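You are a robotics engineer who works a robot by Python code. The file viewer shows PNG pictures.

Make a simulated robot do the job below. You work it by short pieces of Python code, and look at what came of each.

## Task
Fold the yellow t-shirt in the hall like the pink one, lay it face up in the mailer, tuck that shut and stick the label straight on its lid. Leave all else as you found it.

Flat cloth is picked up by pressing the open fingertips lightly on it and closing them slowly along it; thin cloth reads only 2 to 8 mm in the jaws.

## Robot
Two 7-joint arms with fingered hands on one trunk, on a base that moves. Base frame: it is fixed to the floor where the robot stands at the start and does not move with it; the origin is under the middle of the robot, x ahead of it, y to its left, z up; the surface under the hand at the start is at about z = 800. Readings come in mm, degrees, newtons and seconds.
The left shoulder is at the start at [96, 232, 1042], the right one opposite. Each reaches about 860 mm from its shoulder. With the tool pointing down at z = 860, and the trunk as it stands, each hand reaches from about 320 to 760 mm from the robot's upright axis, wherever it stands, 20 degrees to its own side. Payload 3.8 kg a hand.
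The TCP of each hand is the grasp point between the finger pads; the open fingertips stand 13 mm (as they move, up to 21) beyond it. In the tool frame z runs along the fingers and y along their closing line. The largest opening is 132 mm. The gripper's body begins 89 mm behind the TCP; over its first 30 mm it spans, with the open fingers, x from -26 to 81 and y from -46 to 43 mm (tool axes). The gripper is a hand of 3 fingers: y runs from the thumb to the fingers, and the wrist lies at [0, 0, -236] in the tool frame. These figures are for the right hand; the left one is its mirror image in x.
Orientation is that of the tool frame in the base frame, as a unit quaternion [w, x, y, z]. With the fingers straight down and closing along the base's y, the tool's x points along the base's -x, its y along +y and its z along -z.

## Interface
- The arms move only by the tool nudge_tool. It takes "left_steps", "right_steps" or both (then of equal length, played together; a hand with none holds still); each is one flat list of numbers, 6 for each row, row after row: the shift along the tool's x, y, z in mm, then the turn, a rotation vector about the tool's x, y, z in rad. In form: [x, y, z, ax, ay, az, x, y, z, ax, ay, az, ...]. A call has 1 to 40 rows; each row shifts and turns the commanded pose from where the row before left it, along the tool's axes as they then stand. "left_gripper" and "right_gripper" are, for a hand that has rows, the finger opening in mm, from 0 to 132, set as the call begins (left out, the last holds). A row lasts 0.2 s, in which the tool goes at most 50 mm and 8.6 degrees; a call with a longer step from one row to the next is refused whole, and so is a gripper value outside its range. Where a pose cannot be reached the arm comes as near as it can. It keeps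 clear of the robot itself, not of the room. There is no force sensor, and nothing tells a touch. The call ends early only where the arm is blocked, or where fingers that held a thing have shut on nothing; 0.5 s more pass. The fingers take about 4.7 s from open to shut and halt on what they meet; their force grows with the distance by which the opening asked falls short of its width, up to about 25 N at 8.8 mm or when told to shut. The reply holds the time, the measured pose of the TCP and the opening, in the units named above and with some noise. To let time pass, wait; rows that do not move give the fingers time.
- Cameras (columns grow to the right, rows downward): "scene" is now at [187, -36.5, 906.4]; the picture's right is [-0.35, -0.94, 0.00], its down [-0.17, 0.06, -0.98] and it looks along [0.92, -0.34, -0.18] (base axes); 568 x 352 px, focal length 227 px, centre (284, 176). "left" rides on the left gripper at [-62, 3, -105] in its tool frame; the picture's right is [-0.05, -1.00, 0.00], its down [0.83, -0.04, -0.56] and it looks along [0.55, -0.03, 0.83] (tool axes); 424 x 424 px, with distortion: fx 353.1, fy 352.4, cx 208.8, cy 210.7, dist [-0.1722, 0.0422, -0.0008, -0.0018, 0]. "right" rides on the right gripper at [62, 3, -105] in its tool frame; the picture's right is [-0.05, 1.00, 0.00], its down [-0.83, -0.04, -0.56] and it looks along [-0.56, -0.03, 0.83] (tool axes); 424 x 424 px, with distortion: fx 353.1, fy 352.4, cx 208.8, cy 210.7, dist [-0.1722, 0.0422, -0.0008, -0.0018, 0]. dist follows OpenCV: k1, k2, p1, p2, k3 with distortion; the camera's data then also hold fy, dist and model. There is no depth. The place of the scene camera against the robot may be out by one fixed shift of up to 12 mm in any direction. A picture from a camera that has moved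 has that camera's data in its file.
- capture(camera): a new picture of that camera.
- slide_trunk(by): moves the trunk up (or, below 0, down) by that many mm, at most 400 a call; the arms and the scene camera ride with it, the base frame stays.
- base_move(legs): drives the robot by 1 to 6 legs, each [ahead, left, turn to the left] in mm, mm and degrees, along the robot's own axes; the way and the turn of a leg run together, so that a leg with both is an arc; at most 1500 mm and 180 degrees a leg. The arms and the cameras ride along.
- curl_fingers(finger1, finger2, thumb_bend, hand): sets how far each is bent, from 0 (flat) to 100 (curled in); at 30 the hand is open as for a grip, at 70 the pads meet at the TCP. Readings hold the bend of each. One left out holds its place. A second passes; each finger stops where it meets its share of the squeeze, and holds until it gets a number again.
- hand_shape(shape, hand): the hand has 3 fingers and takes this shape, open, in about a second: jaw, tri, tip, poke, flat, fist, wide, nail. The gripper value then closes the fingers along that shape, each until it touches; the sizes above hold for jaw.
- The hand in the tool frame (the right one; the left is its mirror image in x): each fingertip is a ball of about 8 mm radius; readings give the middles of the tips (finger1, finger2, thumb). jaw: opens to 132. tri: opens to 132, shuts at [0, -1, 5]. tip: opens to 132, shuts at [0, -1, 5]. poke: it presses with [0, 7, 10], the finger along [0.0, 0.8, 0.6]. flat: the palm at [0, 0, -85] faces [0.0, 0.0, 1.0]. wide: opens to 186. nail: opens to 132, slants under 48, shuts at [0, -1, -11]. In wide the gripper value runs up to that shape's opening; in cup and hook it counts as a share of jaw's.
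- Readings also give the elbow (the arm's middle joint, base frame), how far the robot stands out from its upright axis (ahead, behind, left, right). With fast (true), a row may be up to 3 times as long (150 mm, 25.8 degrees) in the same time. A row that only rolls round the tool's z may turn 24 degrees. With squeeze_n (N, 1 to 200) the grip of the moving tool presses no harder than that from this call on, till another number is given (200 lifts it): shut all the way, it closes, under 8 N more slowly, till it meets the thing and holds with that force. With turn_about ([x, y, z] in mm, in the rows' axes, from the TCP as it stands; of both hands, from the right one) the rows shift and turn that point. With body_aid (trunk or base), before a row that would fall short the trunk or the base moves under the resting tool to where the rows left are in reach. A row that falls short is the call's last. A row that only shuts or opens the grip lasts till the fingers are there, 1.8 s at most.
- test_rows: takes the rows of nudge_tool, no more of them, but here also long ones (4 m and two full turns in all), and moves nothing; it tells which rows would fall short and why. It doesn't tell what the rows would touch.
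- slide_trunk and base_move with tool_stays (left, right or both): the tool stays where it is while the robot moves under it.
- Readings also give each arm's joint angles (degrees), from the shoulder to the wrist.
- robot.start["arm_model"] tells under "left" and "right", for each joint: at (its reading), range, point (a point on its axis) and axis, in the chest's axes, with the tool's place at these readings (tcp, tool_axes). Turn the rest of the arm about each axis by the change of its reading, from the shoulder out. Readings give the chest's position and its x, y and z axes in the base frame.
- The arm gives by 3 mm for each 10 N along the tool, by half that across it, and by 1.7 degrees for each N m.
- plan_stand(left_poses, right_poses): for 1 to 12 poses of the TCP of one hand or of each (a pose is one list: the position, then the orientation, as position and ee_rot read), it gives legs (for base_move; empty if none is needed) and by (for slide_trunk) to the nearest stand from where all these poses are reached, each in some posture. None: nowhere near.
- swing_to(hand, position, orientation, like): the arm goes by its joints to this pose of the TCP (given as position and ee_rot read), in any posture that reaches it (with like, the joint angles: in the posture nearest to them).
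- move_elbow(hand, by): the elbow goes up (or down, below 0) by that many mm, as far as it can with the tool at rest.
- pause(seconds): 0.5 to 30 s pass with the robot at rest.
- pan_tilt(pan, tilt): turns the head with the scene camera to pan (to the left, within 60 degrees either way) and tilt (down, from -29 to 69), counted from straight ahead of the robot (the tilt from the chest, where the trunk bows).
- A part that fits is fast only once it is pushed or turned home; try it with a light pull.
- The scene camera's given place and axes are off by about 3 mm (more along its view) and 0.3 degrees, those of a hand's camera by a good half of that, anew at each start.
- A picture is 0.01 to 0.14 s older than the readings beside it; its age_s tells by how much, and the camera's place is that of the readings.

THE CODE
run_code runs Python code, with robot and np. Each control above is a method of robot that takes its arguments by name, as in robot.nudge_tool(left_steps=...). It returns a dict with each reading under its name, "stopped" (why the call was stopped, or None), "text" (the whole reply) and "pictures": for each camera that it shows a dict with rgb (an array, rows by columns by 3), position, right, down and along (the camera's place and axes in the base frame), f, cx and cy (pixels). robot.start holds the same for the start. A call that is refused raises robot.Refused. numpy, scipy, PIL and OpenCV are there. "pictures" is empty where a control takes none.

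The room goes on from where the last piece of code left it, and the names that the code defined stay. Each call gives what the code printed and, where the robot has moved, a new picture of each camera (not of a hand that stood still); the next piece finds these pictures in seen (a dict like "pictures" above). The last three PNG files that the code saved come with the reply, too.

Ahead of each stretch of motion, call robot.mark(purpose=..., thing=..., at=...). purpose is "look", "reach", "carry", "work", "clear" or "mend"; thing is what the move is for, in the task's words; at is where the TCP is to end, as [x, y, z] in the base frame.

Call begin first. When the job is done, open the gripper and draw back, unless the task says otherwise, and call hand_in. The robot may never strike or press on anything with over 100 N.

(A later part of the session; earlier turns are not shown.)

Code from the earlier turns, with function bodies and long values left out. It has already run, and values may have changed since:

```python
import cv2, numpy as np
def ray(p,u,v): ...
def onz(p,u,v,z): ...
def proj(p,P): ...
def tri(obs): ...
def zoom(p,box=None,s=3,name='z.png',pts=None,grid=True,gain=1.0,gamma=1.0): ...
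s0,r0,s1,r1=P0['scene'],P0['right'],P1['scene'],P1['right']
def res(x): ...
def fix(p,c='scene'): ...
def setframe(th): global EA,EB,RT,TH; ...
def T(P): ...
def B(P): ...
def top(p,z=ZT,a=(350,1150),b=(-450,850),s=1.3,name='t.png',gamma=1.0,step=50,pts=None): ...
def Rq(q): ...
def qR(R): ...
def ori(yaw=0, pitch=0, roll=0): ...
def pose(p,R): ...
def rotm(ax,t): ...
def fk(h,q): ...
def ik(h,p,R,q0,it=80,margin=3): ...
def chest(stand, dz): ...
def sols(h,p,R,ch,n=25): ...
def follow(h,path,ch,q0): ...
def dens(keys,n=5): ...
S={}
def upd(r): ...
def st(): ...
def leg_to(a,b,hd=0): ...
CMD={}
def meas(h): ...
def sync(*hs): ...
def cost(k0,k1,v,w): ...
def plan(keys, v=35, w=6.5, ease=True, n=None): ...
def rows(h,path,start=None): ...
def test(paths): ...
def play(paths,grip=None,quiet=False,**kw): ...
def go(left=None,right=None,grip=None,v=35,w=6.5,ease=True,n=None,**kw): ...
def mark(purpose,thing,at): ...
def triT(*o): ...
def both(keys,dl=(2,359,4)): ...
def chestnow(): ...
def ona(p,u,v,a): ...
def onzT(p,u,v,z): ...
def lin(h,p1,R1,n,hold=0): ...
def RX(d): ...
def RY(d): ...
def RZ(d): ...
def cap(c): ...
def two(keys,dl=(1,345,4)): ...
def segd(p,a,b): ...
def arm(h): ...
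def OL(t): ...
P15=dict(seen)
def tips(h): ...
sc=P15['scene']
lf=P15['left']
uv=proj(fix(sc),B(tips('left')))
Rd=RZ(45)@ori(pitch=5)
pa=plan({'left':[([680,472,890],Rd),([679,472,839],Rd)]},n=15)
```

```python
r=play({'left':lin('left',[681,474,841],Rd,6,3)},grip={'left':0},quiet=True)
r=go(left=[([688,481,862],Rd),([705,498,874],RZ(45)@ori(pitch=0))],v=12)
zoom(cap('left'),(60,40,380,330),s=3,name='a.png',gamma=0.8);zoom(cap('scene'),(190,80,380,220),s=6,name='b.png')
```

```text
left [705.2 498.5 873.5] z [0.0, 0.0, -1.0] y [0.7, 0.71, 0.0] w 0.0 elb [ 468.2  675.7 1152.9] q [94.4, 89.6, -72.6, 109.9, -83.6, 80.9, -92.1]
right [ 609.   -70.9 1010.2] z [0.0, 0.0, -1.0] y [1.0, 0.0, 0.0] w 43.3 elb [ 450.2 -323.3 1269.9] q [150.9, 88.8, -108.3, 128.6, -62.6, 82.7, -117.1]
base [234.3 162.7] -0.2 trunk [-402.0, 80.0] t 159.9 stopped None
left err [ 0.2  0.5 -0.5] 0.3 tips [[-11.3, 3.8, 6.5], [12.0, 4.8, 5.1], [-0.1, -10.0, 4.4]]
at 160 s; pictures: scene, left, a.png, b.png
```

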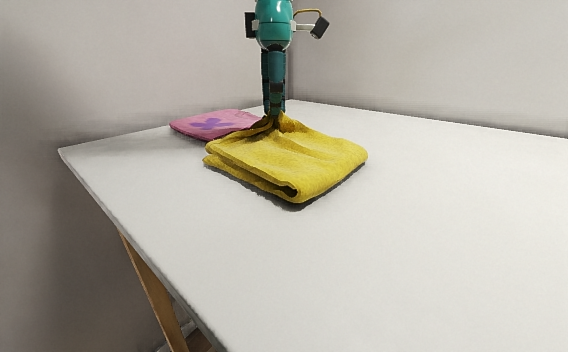

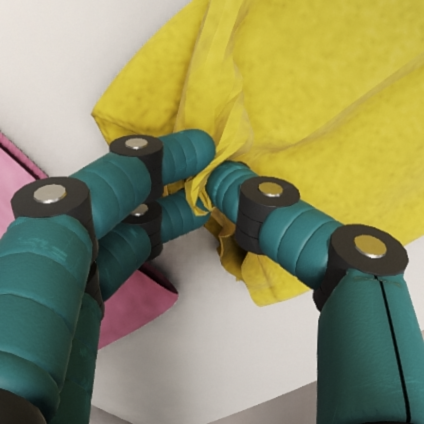

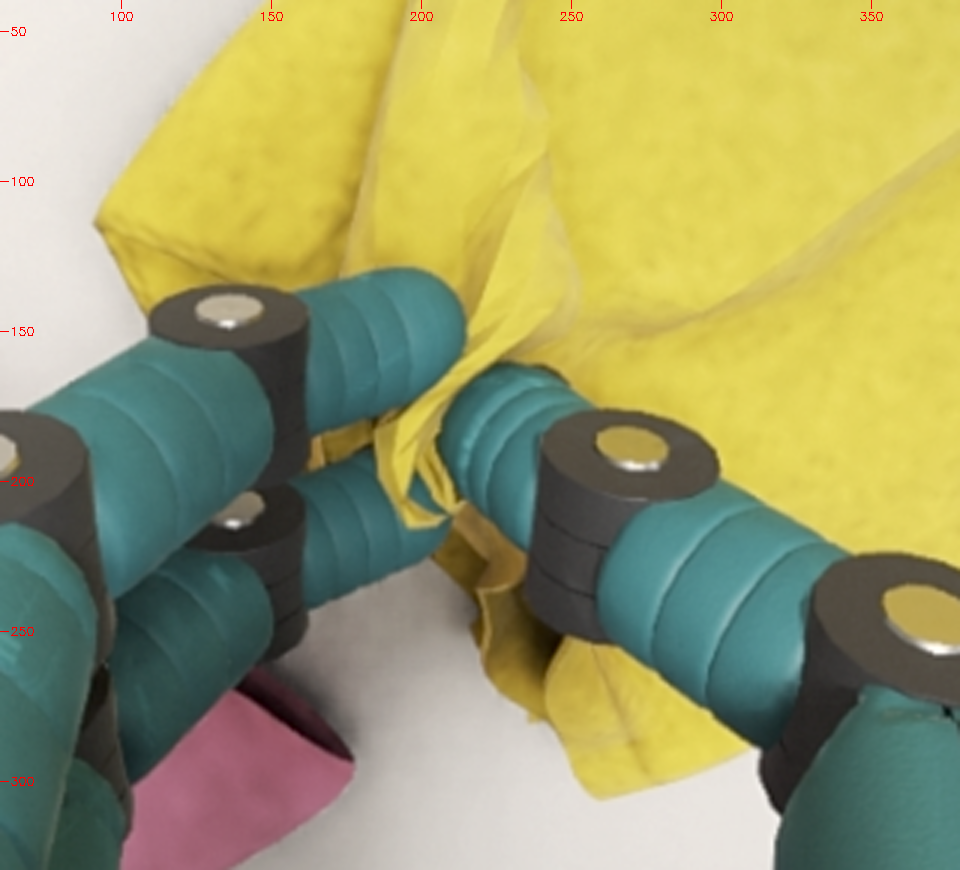

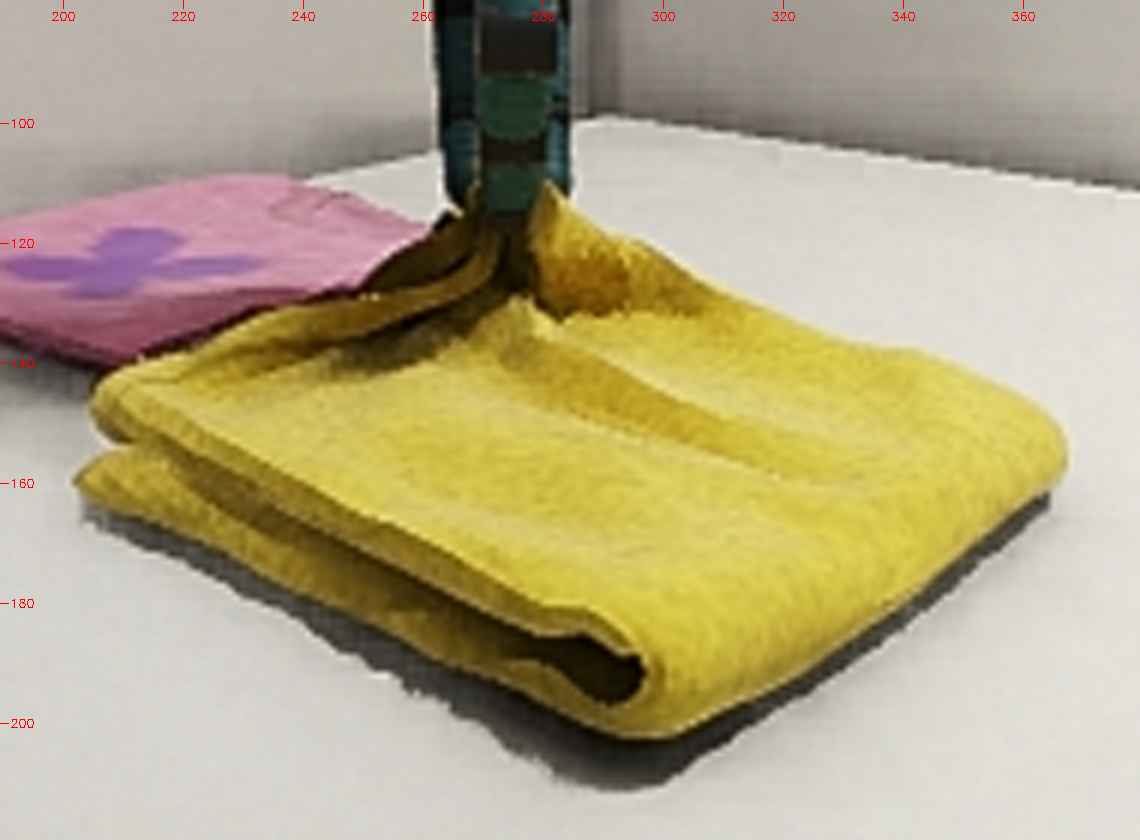

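```python
mark('mend','yellow t-shirt',[738,528,838])
r=go(left=[([727,518,862],RZ(45)@ori(pitch=-12)),([738,528,838],RZ(45)@ori(pitch=-22))],v=14,quiet=True)
mark('clear','yellow t-shirt',[700,500,950])
r=play({'left':lin('left',[749,537,842],RZ(45)@ori(pitch=-18),6)},grip={'left':36},quiet=True)
r=go(left=[([748,536,885],RZ(50)@ori(pitch=-10)),([700,500,955],RY(-12)@ori(yaw=90))],grip={'left':90})
top(cap('left'),z=822,a=(540,790),b=(300,620),s=4,name='a.png',step=20);zoom(cap('scene'),(190,80,380,220),s=6,name='b.png')
```

```text
left [699.8 501.5 955.2] z [0.21, -0.0, -0.98] y [0.0, 1.0, -0.0] w 88.1 elb [ 418.   691.  1187.9] q [100.3, 100.1, -67.9, 120.1, -83.7, 79.4, -44.4]
right [ 608.8  -70.8 1010.2] z [0.0, 0.0, -1.0] y [1.0, 0.0, 0.0] w 43.3 elb [ 450.2 -323.3 1271.1] q [150.8, 88.8, -108.3, 128.6, -62.7, 82.6, -117.1]
base [234.2 162.7] -0.2 trunk [-402.0, 80.0] t 166.3 stopped None
left err [-0.2  1.5  0.2] 0.4 tips [[-13.0, 52.2, 4.9], [11.6, 53.1, 4.6], [-0.2, -54.2, 3.5]]
at 166 s; pictures: scene, left, a.png, b.png
```

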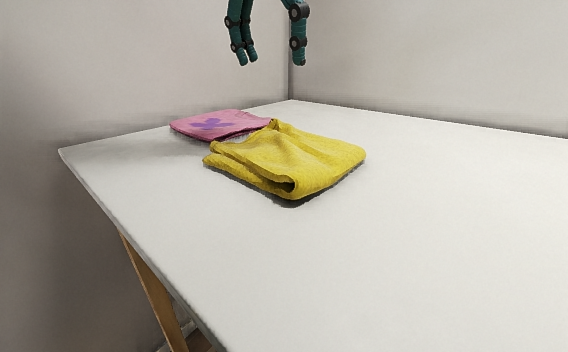

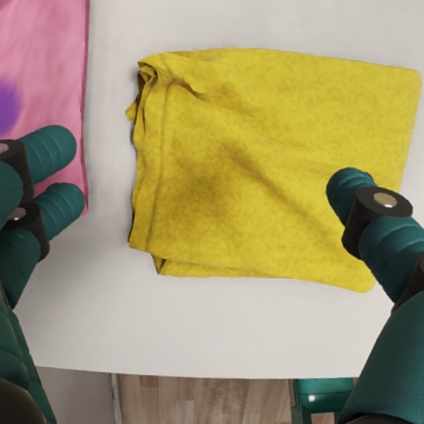

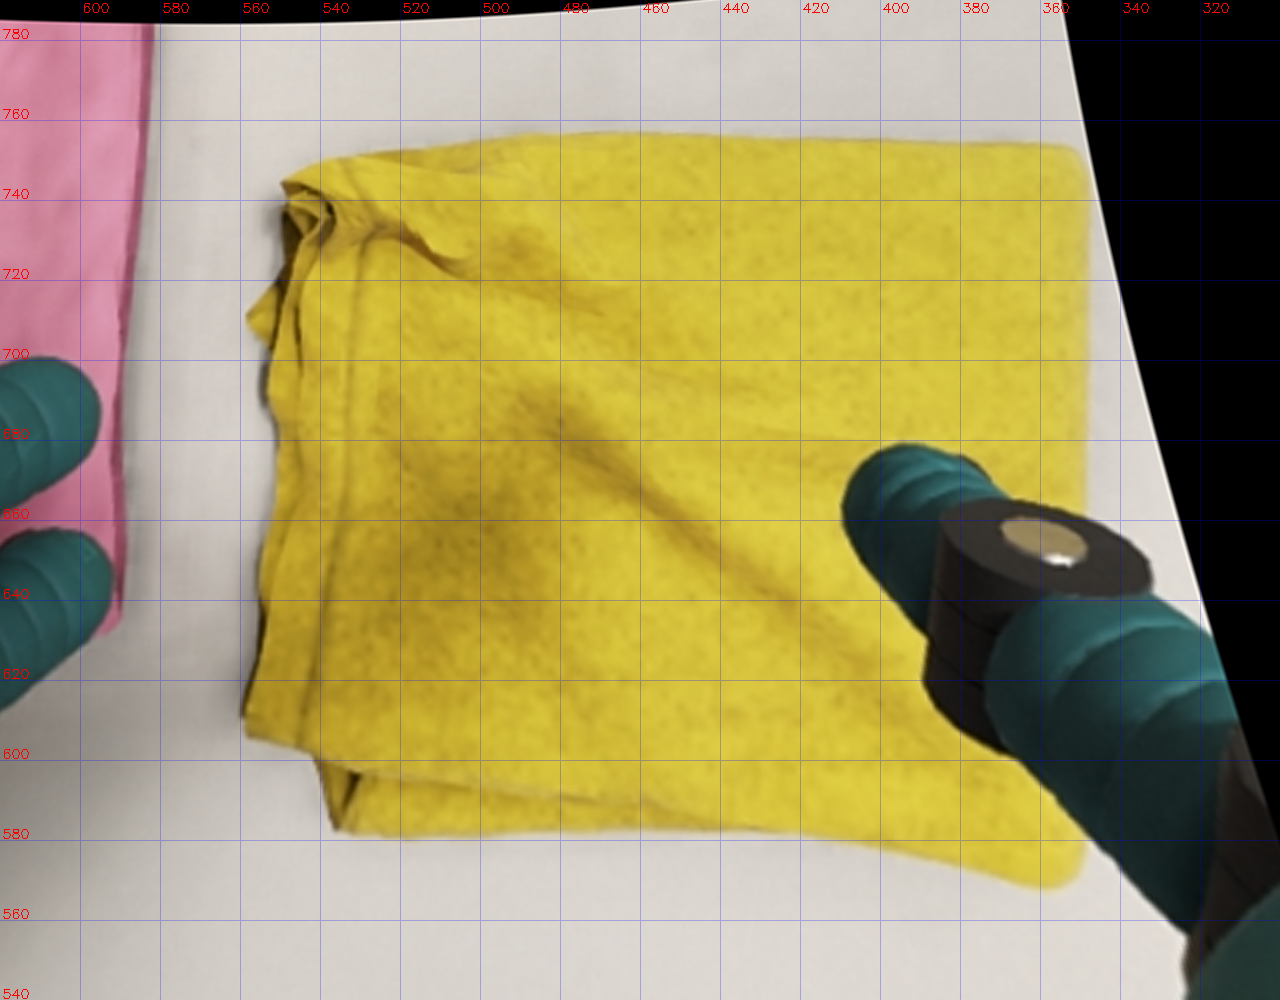

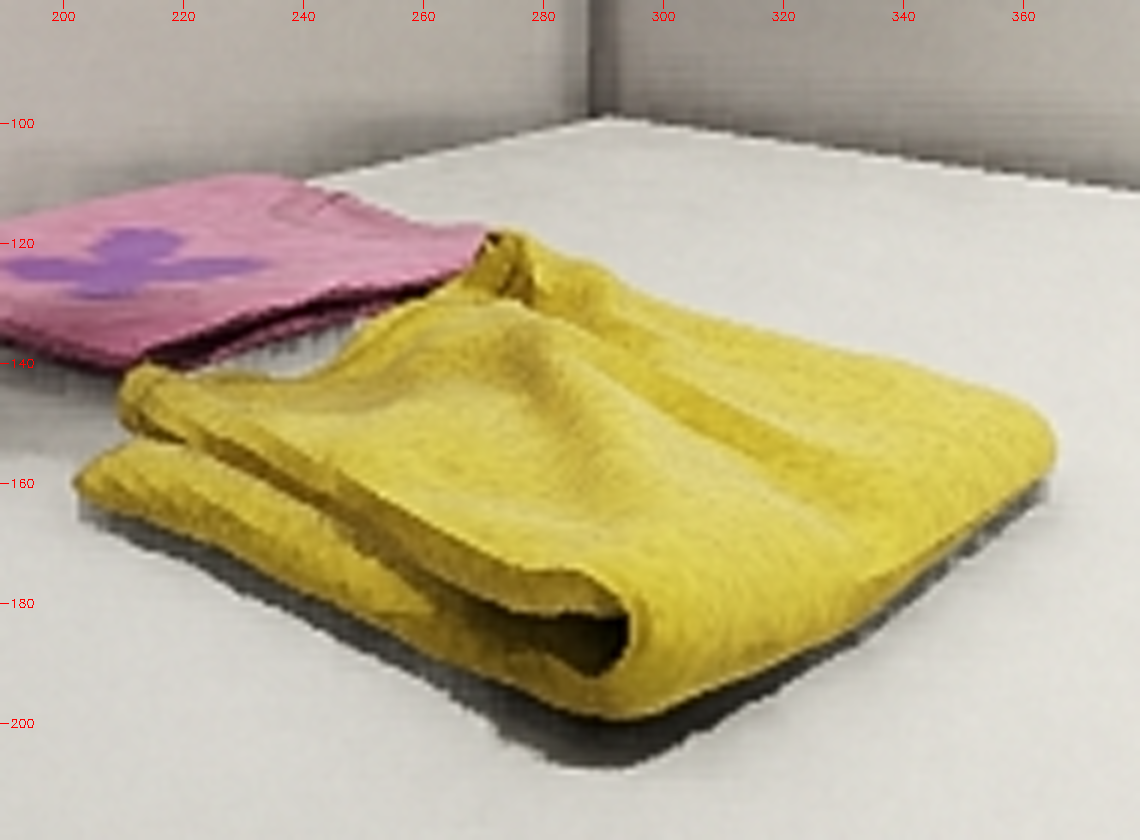

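```python
P16=dict(seen)
def wingpose(h,th,hinge,r=35,z=1045,tilt=20):
    s=1 if h=='left' else -1
    Rz=RZ(s*th)
    return np.array([hinge[0],hinge[1],z])+Rz@np.array([0,s*r,0]),Rz@RX(-s*tilt)@ori()
def swivel(h,p,R,ch,q0):
    # family of postures round q0's branch
    c,Rc=ch;out=[]
    for d3 in(-140,-120,-100,-80,-60,-40,-20,0):
        q=np.array(q0,float);q[2]=d3;q[0]=np.clip(110-(d3+80)*0.7,40,165)
        q,e,pts=ik(h,Rc.T@(np.array(p)-c),Rc.T@R,q)
        if e<1: out.append((q,pts@Rc.T+c))
    return out
for stand,dz in [((200,-60,0),0),((170,-80,0),0),((170,-40,0),-80),((200,-20,-12),0)]:
    print(stand,dz);ch=chest(stand,dz)
    for q0,pts0 in swivel('right',*wingpose('right',0,(737,-315),tilt=15),ch,[110,60,-80,80,-80,95,-120])[::2]:
        o=follow('right',[wingpose('right',t,(737,-315),tilt=15) for t in range(0,121,10)],ch,q0)
        print('  R',q0.round(),'elb',pts0[3].round(),'minb',min(p[3][1] for q,e,p in o).round(),'err',max(e for q,e,p in o).round(),o[-1][0].round())
    o=follow('left',[wingpose('left',t,(737,-55),tilt=15) for t in range(0,121,10)],ch,[120,50,-80,80,-80,95,-120])
    print('  L',o[0][0].round(),max(e for q,e,p in o).round(),o[-1][0].round())
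o,d=ray(fix(s0),455,10);o,d=T(o),T(d);print('right corner',o+d*(1160-o[0])/d[0])
```

```text
(200, -60, 0) 0
  R [ 116.   67. -118.   74.  -43.   71. -165.] elb [ 453. -485. 1332.] minb -500.0 err 0.0 [ 142.   52. -143.  101.  -59.   49.  -14.]
  R [ 102.   69.  -92.   74.  -58.   80. -157.] elb [ 454. -508. 1285.] minb -534.0 err 0.0 [ 120.   66. -108.  102.  -81.   71.   -4.]
  R [  83.   66.  -59.   74.  -76.   93. -152.] elb [ 462. -516. 1221.] minb -550.0 err 0.0 [ 91.  65. -68. 102. -96.  93.  -3.]
  R [  72.   57.  -34.   74.  -91.  106. -150.] elb [ 474. -502. 1164.] minb -536.0 err 0.0 [  74.   55.  -41.  101. -109.  111.   -7.]
  L [ 101.   42.  -77.   73.  -71.   80. -128.] 0.0 [117.  29. -93.  79. -80.  82.  12.]
(170, -80, 0) 0
  R [ 113.   60. -115.   65.  -42.   74. -166.] elb [ 449. -478. 1320.] minb -497.0 err 0.0 [ 139.   46. -143.   93.  -52.   49.  -18.]
  R [ 101.   62.  -90.   65.  -58.   82. -159.] elb [ 451. -499. 1278.] minb -531.0 err 0.0 [ 120.   59. -110.   94.  -78.   70.   -7.]
  R [  86.   59.  -60.   65.  -77.   94. -154.] elb [ 458. -505. 1220.] minb -546.0 err 0.0 [ 93.  59. -69.  94. -97.  93.  -6.]
  R [  77.   52.  -37.   64.  -94.  105. -153.] elb [ 467. -491. 1173.] minb -530.0 err 0.0 [  77.   49.  -42.   93. -113.  110.  -10.]
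  L [ 101.   40.  -77.   64.  -70.   82. -135.] 0.0 [115.  29. -93.  74. -80.  82.   6.]
(170, -40, 0) -80
  R [ 137.   72. -118.   69.  -44.   84. -165.] elb [ 443. -468. 1269.] minb -494.0 err 0.0 [ 163.   62. -143.   98.  -57.   63.  -20.]
  R [ 120.   74.  -88.   69.  -59.   93. -158.] elb [ 452. -487. 1223.] minb -521.0 err 0.0 [ 135.   74. -100.   99.  -77.   85.  -10.]
  R [ 102.   70.  -54.   68.  -75.  105. -153.] elb [ 470. -490. 1165.] minb -529.0 err 0.0 [109.  71. -62.  99. -90. 103.  -8.]
  R [  97.   67.  -43.   68.  -82.  110. -152.] elb [ 477. -486. 1146.] minb -526.0 err 0.0 [101.  68. -50.  98. -95. 109.  -9.]
  L [ 119.   42.  -71.   67.  -70.   90. -126.] 0.0 [135.  30. -89.  72. -76.  91.   9.]
(200, -20, -12) 0
  R [  98.   48.  -77.   50.  -67.   91. -169.] elb [ 440. -436. 1248.] minb -491.0 err 0.0 [109.  54. -92.  89. -85.  77. -15.]
  R [  94.   47.  -67.   50.  -75.   95. -167.] elb [ 442. -437. 1231.] minb -496.0 err 0.0 [100.  53. -77.  89. -93.  86. -15.]
  R [  92.   46.  -62.   50.  -79.   97. -167.] elb [ 443. -437. 1223.] minb -497.0 err 0.0 [ 95.  52. -70.  89. -97.  91. -15.]
  R [  85.   41.  -42.   50.  -96.  106. -167.] elb [ 450. -428. 1190.] minb -481.0 err 0.0 [  78.   42.  -41.   88. -117.  110.  -21.]
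  L [  99.   55.  -77.   85.  -72.   77. -117.] 0.0 [115.  37. -92.  86. -81.  85.  22.]
right corner [1160.  -546.7 1359.7]
at 166 s; pictures: none, as the robot has not moved
```

```python
Rp=RX(7)@ori(yaw=-90)
pa=plan({'left':[([690,540,1010],ori(yaw=70)),([670,570,1060],ori(yaw=45)),([660,580,1070],ori(yaw=20))],'right':[([640,100,1000],ori(yaw=-35)),([665,320,940],ori(yaw=-80)),([668,362,875],Rp)]})
for h in pa:
    o=follow(h,pa[h],chestnow(),S[h+'_joint angles'])
    for q,e,pts in o[2::4]+o[-1:]: print(h,q,round(e,1),pts[3])
qg=o[-1][0]
t=robot.test_rows(left_steps=rows('left',pa['left']),right_steps=rows('right',pa['right']))['text'];print(t)
ch=chest((220,20,-20),0)
o=follow('right',dens([(np.array([600,-150,1120]),ori(yaw=-90)),([622,-290,1030],ori(yaw=-90)),([622,-200,920],RX(-12)@ori(yaw=-90)),([622,-125,850],RX(-25)@ori(yaw=-90))]),ch,[140,70,-105,100,-60,80,-20])
for q,e,pts in o[4::5]: print(q,round(e,1),pts[3])
if t.startswith('every'):
    mark('reach','yellow t-shirt',[668,362,875]);r=play(pa,grip={'right':50,'left':40})
    top(cap('right'),z=816,a=(560,780),b=(280,480),s=4,name='a.png',step=20)
```

```text
left [102.4  99.6 -66.9 114.2 -78.1  86.2 -56.9] 0.0 [ 421.   689.6 1191. ]
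left [105.9  97.5 -65.5 104.5 -72.9  98.9 -76.7] 0.0 [ 432.   684.3 1194.4]
left [107.9  99.8 -63.4 102.5 -71.3 103.6 -92.9] 0.2 [ 419.6  687.2 1201.1]
left [ 108.9  101.7  -61.9  101.5  -70.3  106.6 -111. ] 0.3 [ 409.   689.6 1204.8]
left [ 108.8  103.1  -61.   101.5  -69.7  107.7 -131. ] 0.1 [ 401.2  691.6 1206.2]
left [ 108.8  103.1  -61.   101.5  -69.7  107.7 -131. ] 0.1 [ 401.2  691.6 1206.2]
right [ 151.    76.3 -108.   124.8  -60.2   77.   -98. ] 0.0 [ 493.3 -274.5 1296.7]
right [ 151.6   53.  -107.8  112.2  -55.1   69.5  -66.9] 0.0 [ 548.6 -159.3 1323.6]
right [ 150.8   27.9 -108.4   90.4  -48.5   66.4  -42.1] 0.0 [ 569.8  -21.1 1309.2]
right [ 147.7   11.2 -110.8   72.   -43.7   64.4  -24.4] 0.0 [ 566.9   64.  1265.6]
right [ 143.2    7.3 -113.3   70.5  -44.4   54.7  -16.8] 0.1 [ 574.5   77.9 1234.3]
right [ 143.2    7.3 -113.3   70.5  -44.4   54.7  -16.8] 0.1 [ 574.5   77.9 1234.3]
every row is in reach
left fingertips at the last pose, as now bent (base frame): [[889.0, 254.0, 1065.0], [891.0, 278.0, 1065.0], [783.0, 273.0, 1066.0]]
right fingertips at the last pose, as now bent (base frame): [[756.0, 36.0, 866.0], [734.0, 44.0, 866.0], [769.0, 94.0, 874.0]]
[ 117.6   55.1 -105.7   92.8  -63.5   73.   -57.5] 0.0 [ 364.4 -422.7 1340.5]
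[ 115.3   33.  -112.1   94.1  -75.2   66.   -34.3] 0.0 [ 443.5 -333.6 1306.7]
[ 112.3    8.6 -115.8   79.7  -77.7   72.   -23.1] 0.0 [ 483.4 -216.1 1248.1]
left [ 659.6  581.  1070. ] z [0.0, 0.0, -1.0] y [0.94, 0.34, 0.0] w 40.0 elb [ 401.2  692.4 1204.1] q [106.6, 103.1, -58.5, 101.3, -69.9, 108.0, -131.2]
right [668.  362.4 874.7] z [0.0, 0.12, -0.99] y [0.0, -0.99, -0.12] w 50.3 elb [ 575.7   78.1 1232. ] q [142.8, 7.3, -112.6, 70.3, -45.5, 55.3, -16.3]
base [234.3 162.7] -0.2 trunk [-402.0, 80.0] t 170.6 stopped None
left err [-0.4  1.   0. ] 0.1 tips [[-12.9, 27.8, 5.8], [12.1, 28.7, 5.4], [-0.1, -28.6, 3.7]]
right err [-0.   0.4 -0.3] 0.3 tips [[12.0, 32.8, 5.5], [-11.7, 33.3, 4.4], [-0.7, -34.2, 3.4]]
at 171 s; pictures: scene, right, left, a.png
```

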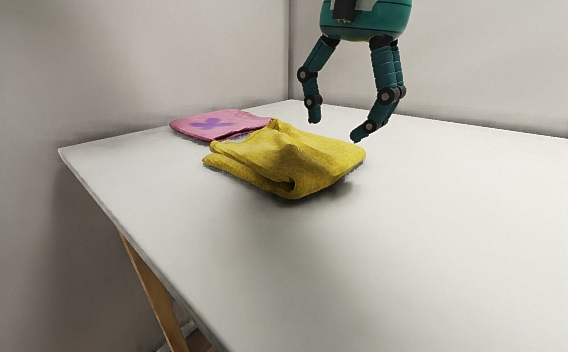

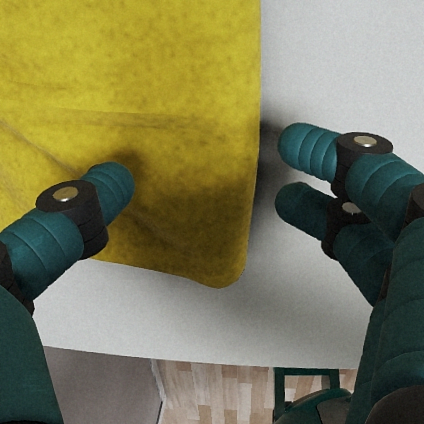

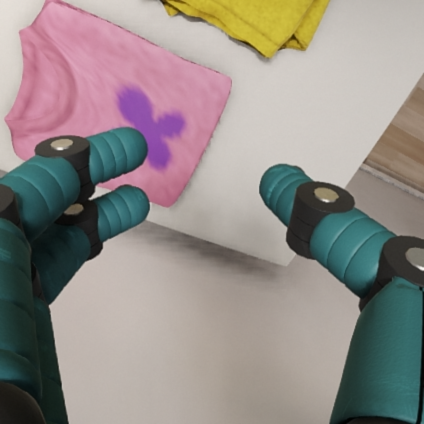

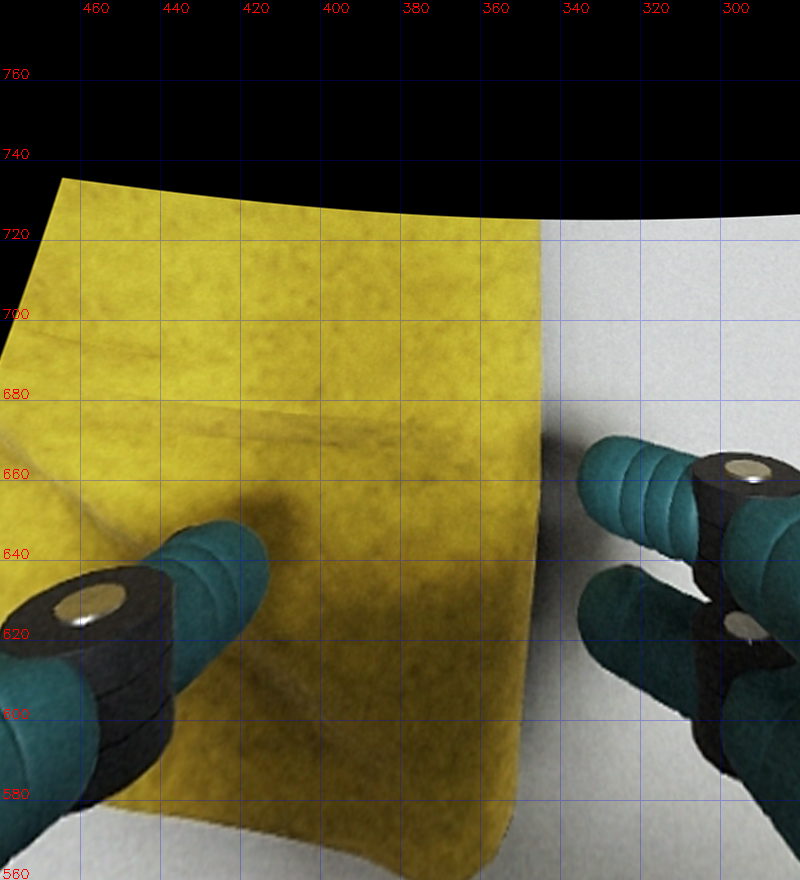

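```python
mark('reach','yellow t-shirt',[663,380,815])
r=go(right=[([663,359,828],Rp),([663,359,814.5],Rp)],v=[18,6],quiet=True);print(meas('right')[0]-CMD['right'][0])
r=play({'right':lin('right',[663,380,815],Rp,8,4)},grip={'right':0})
```

```text
[-0.5  0.7  0.2]
left [ 660.   580.6 1070.1] z [0.0, 0.0, -1.0] y [0.94, 0.34, 0.0] w 40.0 elb [ 401.1  692.3 1205. ] q [106.4, 103.0, -58.6, 101.3, -69.9, 107.9, -131.2]
right [662.3 380.2 815.9] z [0.0, 0.12, -0.99] y [0.0, -0.99, -0.12] w 0.0 elb [ 574.4  104.  1191.1] q [137.6, 0.4, -115.8, 64.8, -46.6, 51.5, -16.1]
base [234.2 162.7] -0.2 trunk [-402.0, 80.0] t 175.3 stopped None
right err [-0.7  0.2  0.9] 0.2 tips [[12.3, 6.2, 7.2], [-12.6, 5.8, 7.2], [0.3, -14.8, 4.9]]
at 175 s; pictures: scene, right
```

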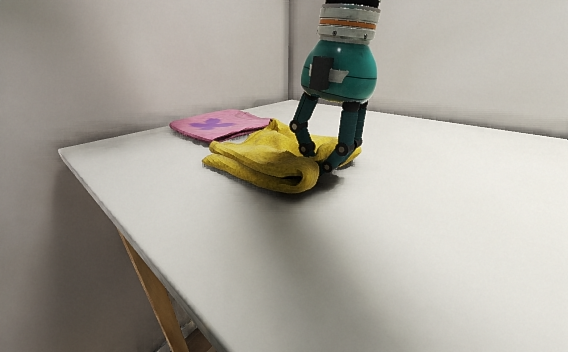

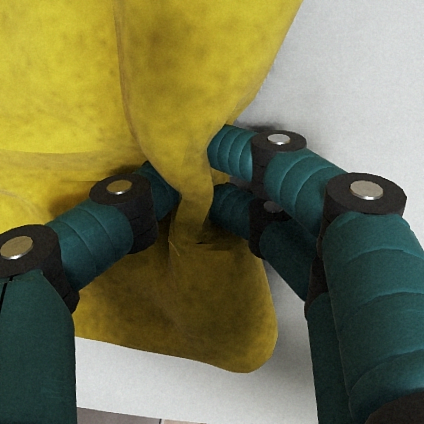

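```python
mark('carry','yellow t-shirt',[640,300,1020])
pa=plan({'right':[([663,383,870],RX(3)@ori(yaw=-90)),([655,365,960],ori(yaw=-90)),([645,320,1020],ori(yaw=-88))]},v=22);test(pa)
r=play(pa)
```

```text
every row is in reach
right fingertips at the last pose, as now bent (base frame): [[728.0, 28.0, 1014.0], [706.0, 37.0, 1013.0], [724.0, 50.0, 1014.0]]
left [ 660.2  580.8 1070. ] z [0.0, 0.0, -1.0] y [0.94, 0.34, 0.0] w 40.0 elb [ 401.7  691.5 1204. ] q [106.6, 103.0, -58.5, 101.2, -69.9, 108.1, -131.2]
right [ 644.8  320.5 1020.1] z [0.0, -0.0, -1.0] y [0.04, -1.0, 0.0] w 0.0 elb [ 542.4   46.1 1315.2] q [156.1, 16.3, -106.6, 73.2, -39.5, 74.3, -18.9]
base [234.2 162.7] -0.2 trunk [-402.0, 80.0] t 178.7 stopped None
right err [-0.2  0.5  0.1] 0.2 tips [[12.0, 4.4, 5.0], [-12.3, 3.5, 6.4], [0.5, -12.9, 4.2]]
at 179 s; pictures: scene, right
```

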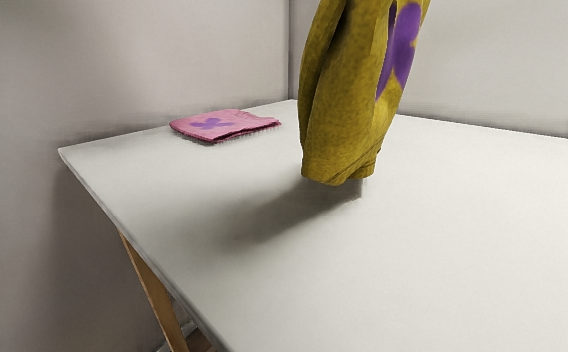

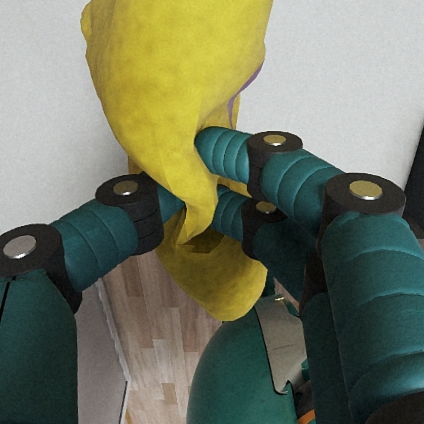

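```python
zoom(seen['scene'],(270,0,460,210),s=5,name='a.png',gamma=0.8)
mark('carry','yellow t-shirt',[598,-54,1100])
r=go(right=[([614,223,1020],ori(yaw=-70))],v=25,quiet=True)
upd(robot.slide_trunk(by=80));st()
lg=leg_to(220,20,-20);print(lg)
upd(robot.base_move(legs=[lg]));sync();st();print(S['stands out'])
upd(robot.pan_tilt(pan=-12,tilt=35))
```

```text
left [ 662.5  580.9 1147. ] z [-0.0, -0.0, -1.0] y [0.94, 0.34, -0.0] w 40.0 elb [ 409.8  677.7 1254.9] q [78.3, 84.7, -41.1, 89.6, -80.5, 114.9, -132.6]
right [ 615.5  223.9 1097. ] z [-0.0, -0.0, -1.0] y [0.34, -0.94, 0.0] w 0.0 elb [ 556.9  -69.6 1329.9] q [117.6, 29.8, -78.5, 89.6, -67.2, 88.6, -25.9]
base [234.3 162.6] -0.2 trunk [-482.0, 0.0] t 182.6 stopped None
[10.99382619588817, -143.62016328604952, -19.8]
left [ 764.   273.  1149.2] z [0.0, -0.0, -1.0] y [1.0, 0.01, 0.0] w 40.0 elb [ 559.5  448.6 1256.2] q [78.4, 85.0, -41.0, 89.8, -80.4, 114.9, -132.7]
right [ 600.5  -48.1 1099.4] z [0.0, -0.0, -1.0] y [0.01, -1.0, 0.0] w 0.0 elb [ 448.1 -305.7 1332.1] q [117.9, 29.9, -78.5, 89.7, -67.2, 88.5, -25.8]
base [219.7  14.7] -19.8 trunk [-481.0, 0.0] t 185.2 stopped None
[490.0, 280.0, 580.0, 310.0]
at 187 s; pictures: scene, right, left, a.png
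```

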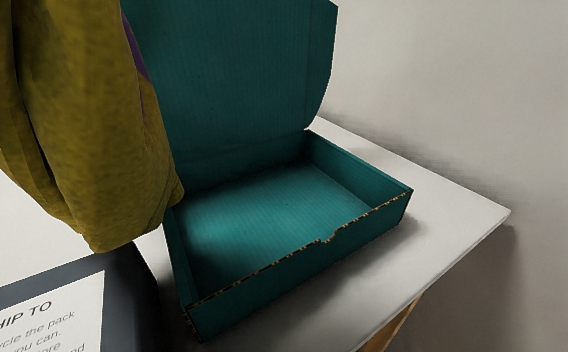

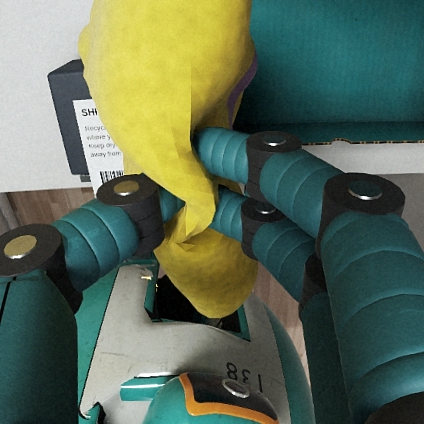

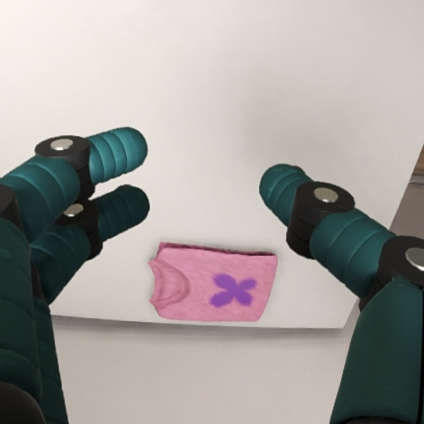

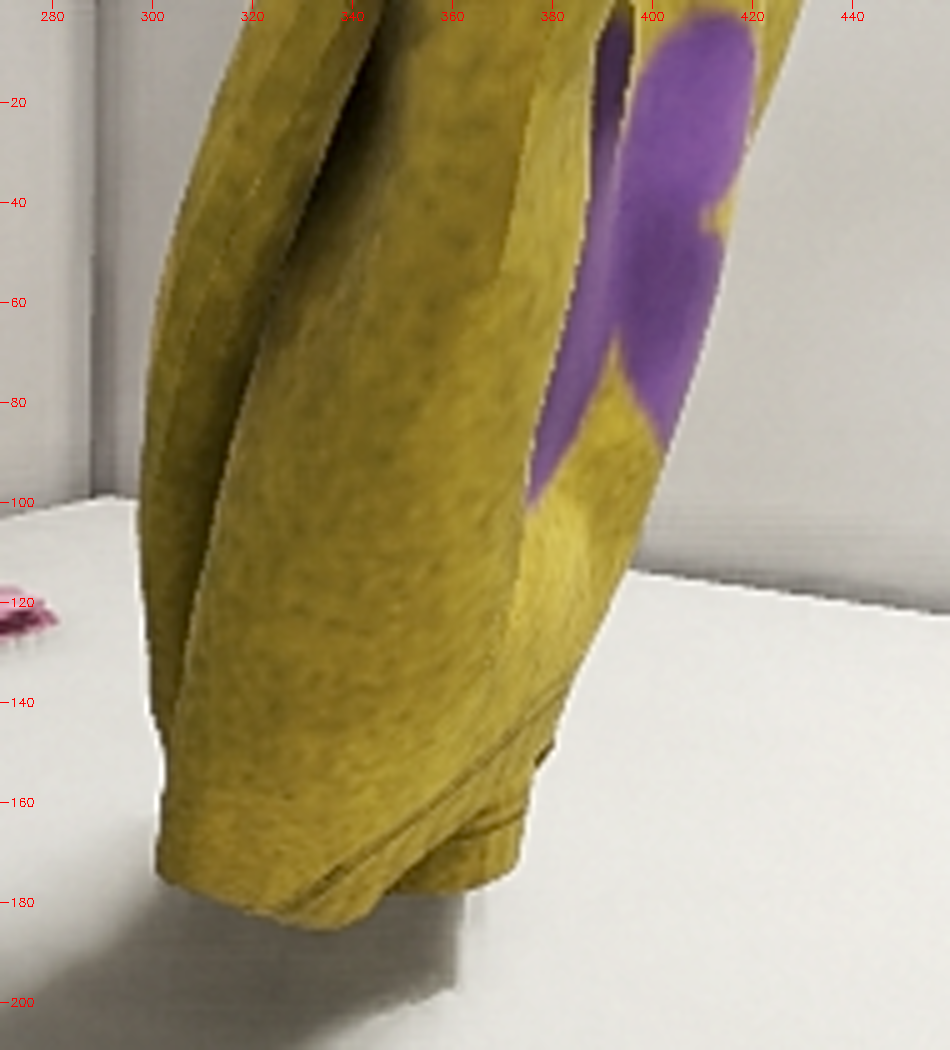

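```python
P17=dict(seen);sc=P17['scene'];print(T(fix(sc)['position']))
top(sc,z=863,a=(440,800),b=(-400,120),s=2.5,name='a.png',gamma=0.6)
zoom(sc,(0,0,480,352),s=3,name='b.png',gamma=0.6)
top(P17['right'],z=863,a=(400,720),b=(-300,160),s=2.5,name='c.png',gamma=0.6)
```

```text
[ 397.4  -67.4 1048.9]
at 187 s; pictures: a.png, b.png, c.png
```

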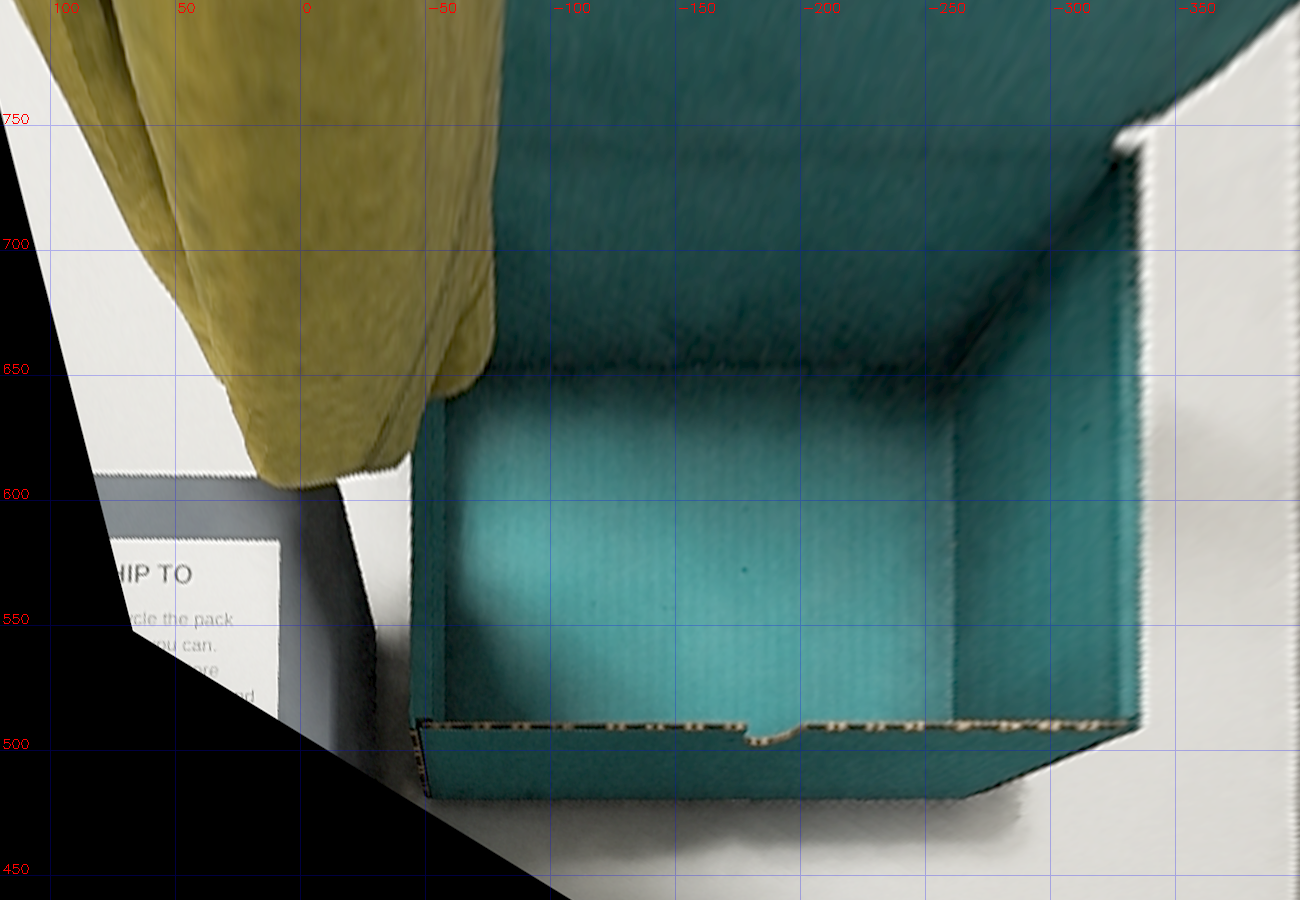

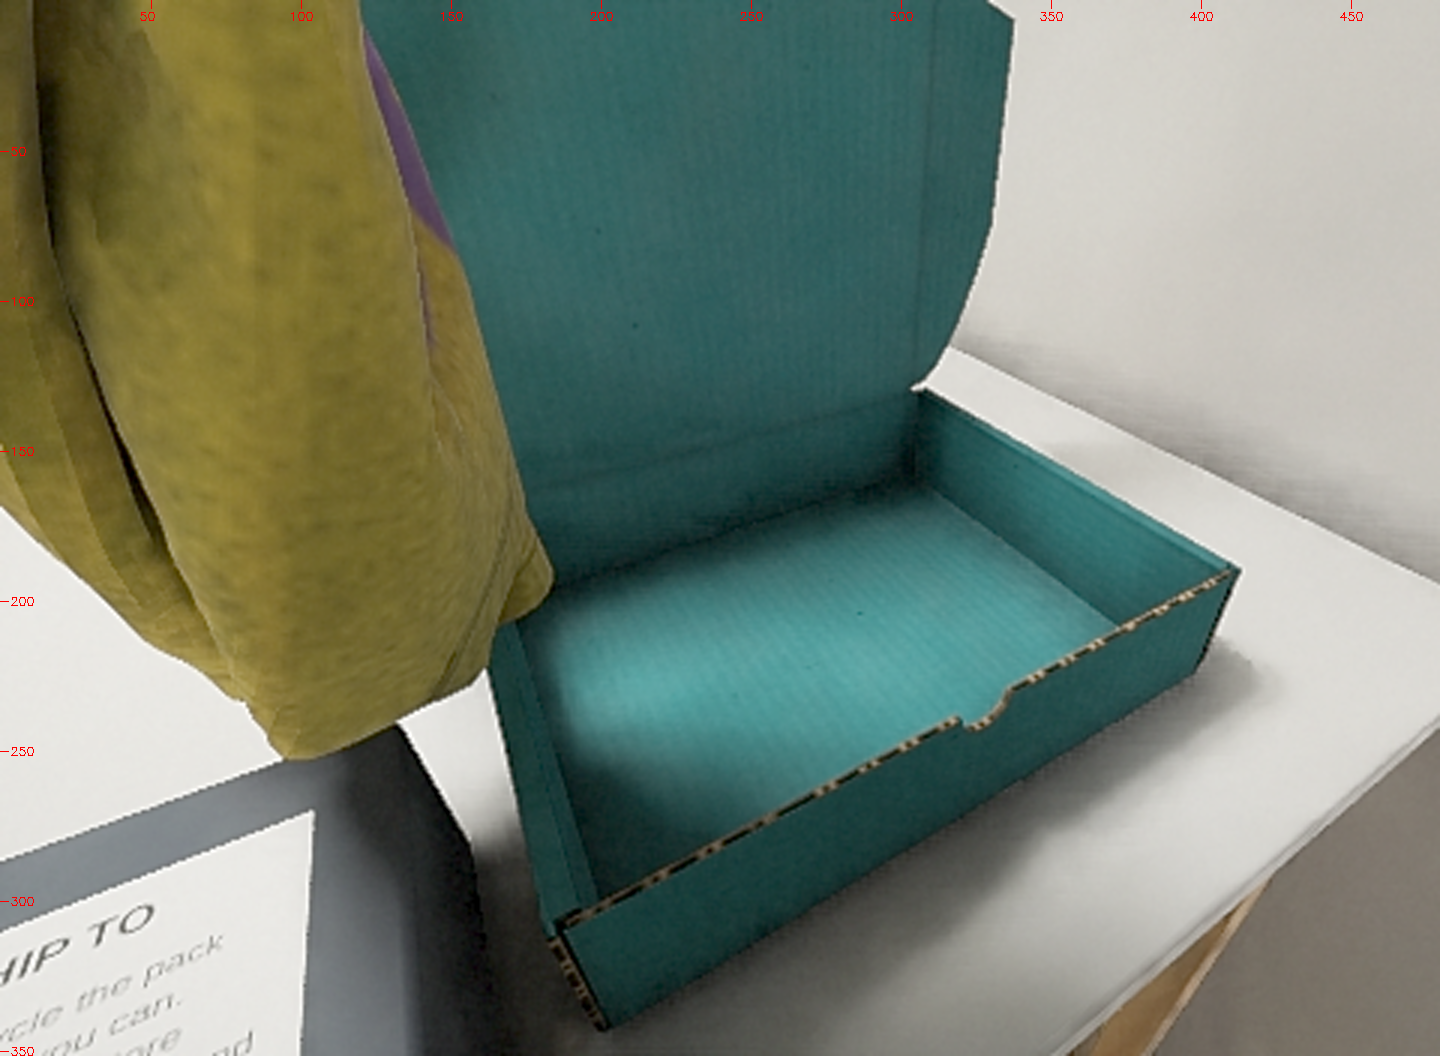

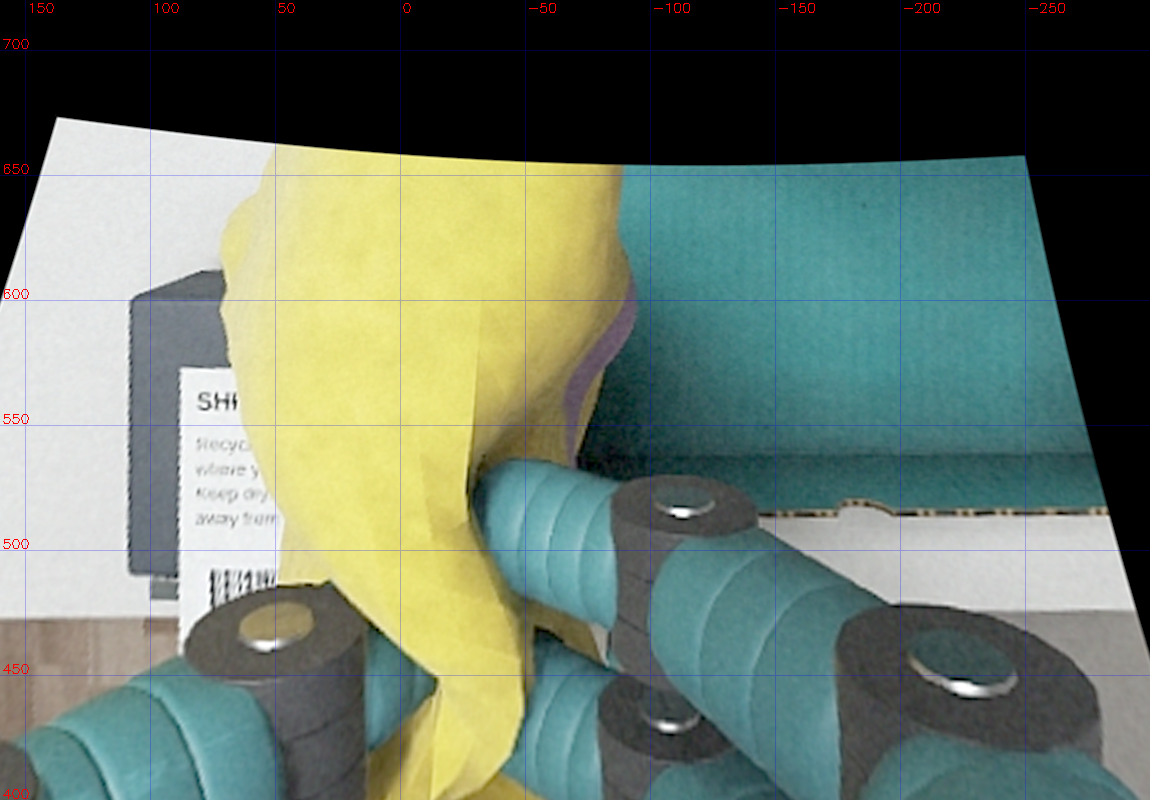

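```python
def OR(l): return RX(-l)@ori(yaw=-90)
ks=[([620,-200,1090],OR(0)),([628,-288,1045],OR(0)),([628,-290,1005],OR(0)),([628,-268,972],OR(3)),([628,-205,917],OR(10)),([628,-152,876],OR(15)),([628,-122,856],OR(16))]
pa=plan({'right':ks},v=[28,20,14,16,20,20,16])
o=follow('right',pa['right'],chestnow(),S['right_joint angles'])
print('min elbow b',min(p[3][1] for q,e,p in o),max(e for q,e,p in o),len(o))
t=robot.test_rows(right_steps=rows('right',pa['right'][:40]))['text'];print(t)
if t.startswith('every') and min(p[3][1] for q,e,p in o)>-465:
    mark('carry','yellow t-shirt',[628,-122,856]);r=play(pa)
    zoom(cap('scene'),(120,60,440,352),s=4,name='a.png',gamma=0.7)
```

```text
min elbow b -448.5066207464389 0.27203898366395746 28
every row is in reach
right fingertips at the last pose, as now bent (base frame): [[536.0, -372.0, 852.0], [514.0, -362.0, 851.0], [531.0, -353.0, 849.0]]
left [ 763.9  272.6 1149.5] z [0.0, -0.0, -1.0] y [1.0, 0.01, 0.0] w 40.0 elb [ 559.6  448.3 1256. ] q [78.5, 85.1, -40.9, 89.8, -80.3, 114.9, -132.6]
right [ 627.8 -121.3  855.5] z [0.01, -0.27, -0.96] y [0.0, -0.96, 0.27] w 0.0 elb [ 479.6 -293.1 1193. ] q [97.7, 19.2, -95.1, 84.1, -94.0, 82.3, -24.1]
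base [219.7  14.7] -19.8 trunk [-481.0, 0.0] t 194.0 stopped None
right err [-0.2  0.7 -0.5] 0.4 tips [[12.0, 4.4, 5.0], [-12.3, 3.5, 6.4], [-0.2, -12.1, 3.8]]
at 194 s; pictures: scene, right, a.png
```

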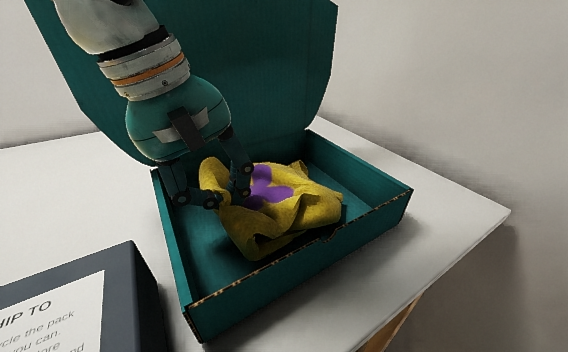

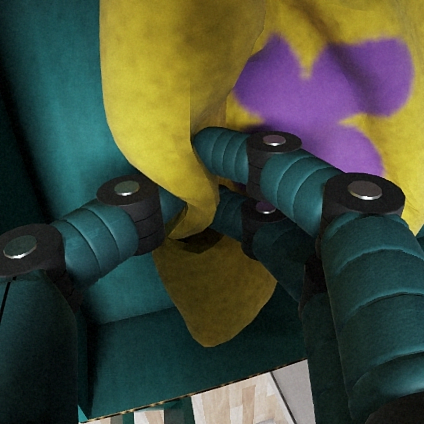

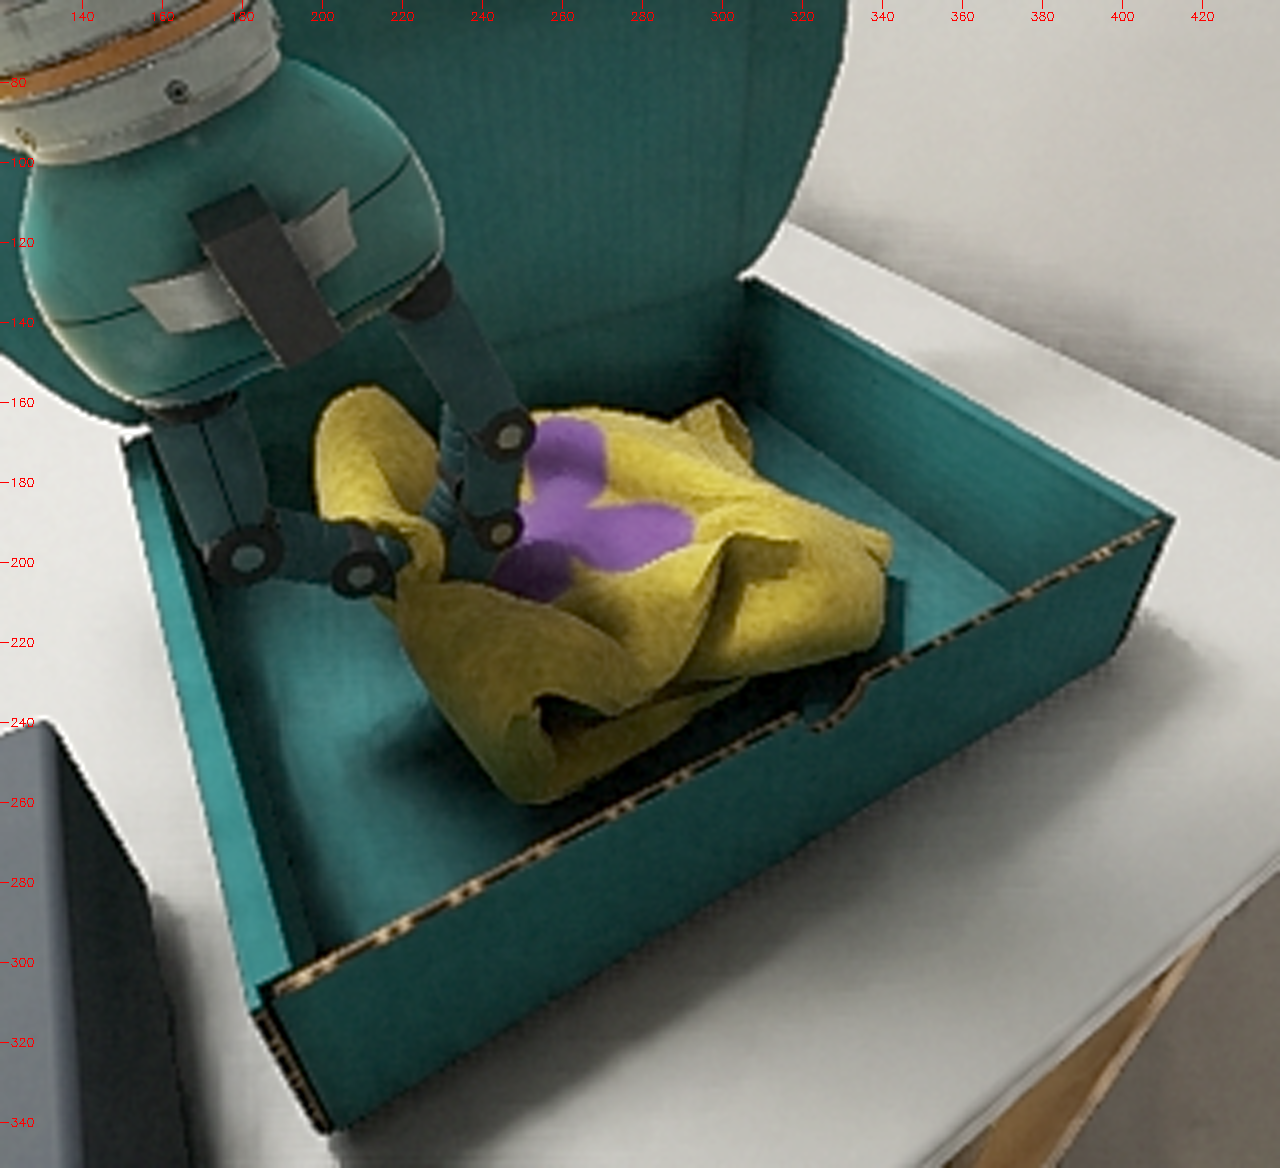

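```python
P18=dict(seen);sc=P18['scene']
top(sc,z=825,a=(480,780),b=(-380,0),s=3,name='a.png',gamma=0.7)
zoom(sc,(190,145,360,275),s=9,name='b.png',gamma=0.7)
top(P18['right'],z=835,a=(500,720),b=(-300,-40),s=4,name='c.png',gamma=0.8)
```

```text
at 194 s; pictures: a.png, b.png, c.png
```

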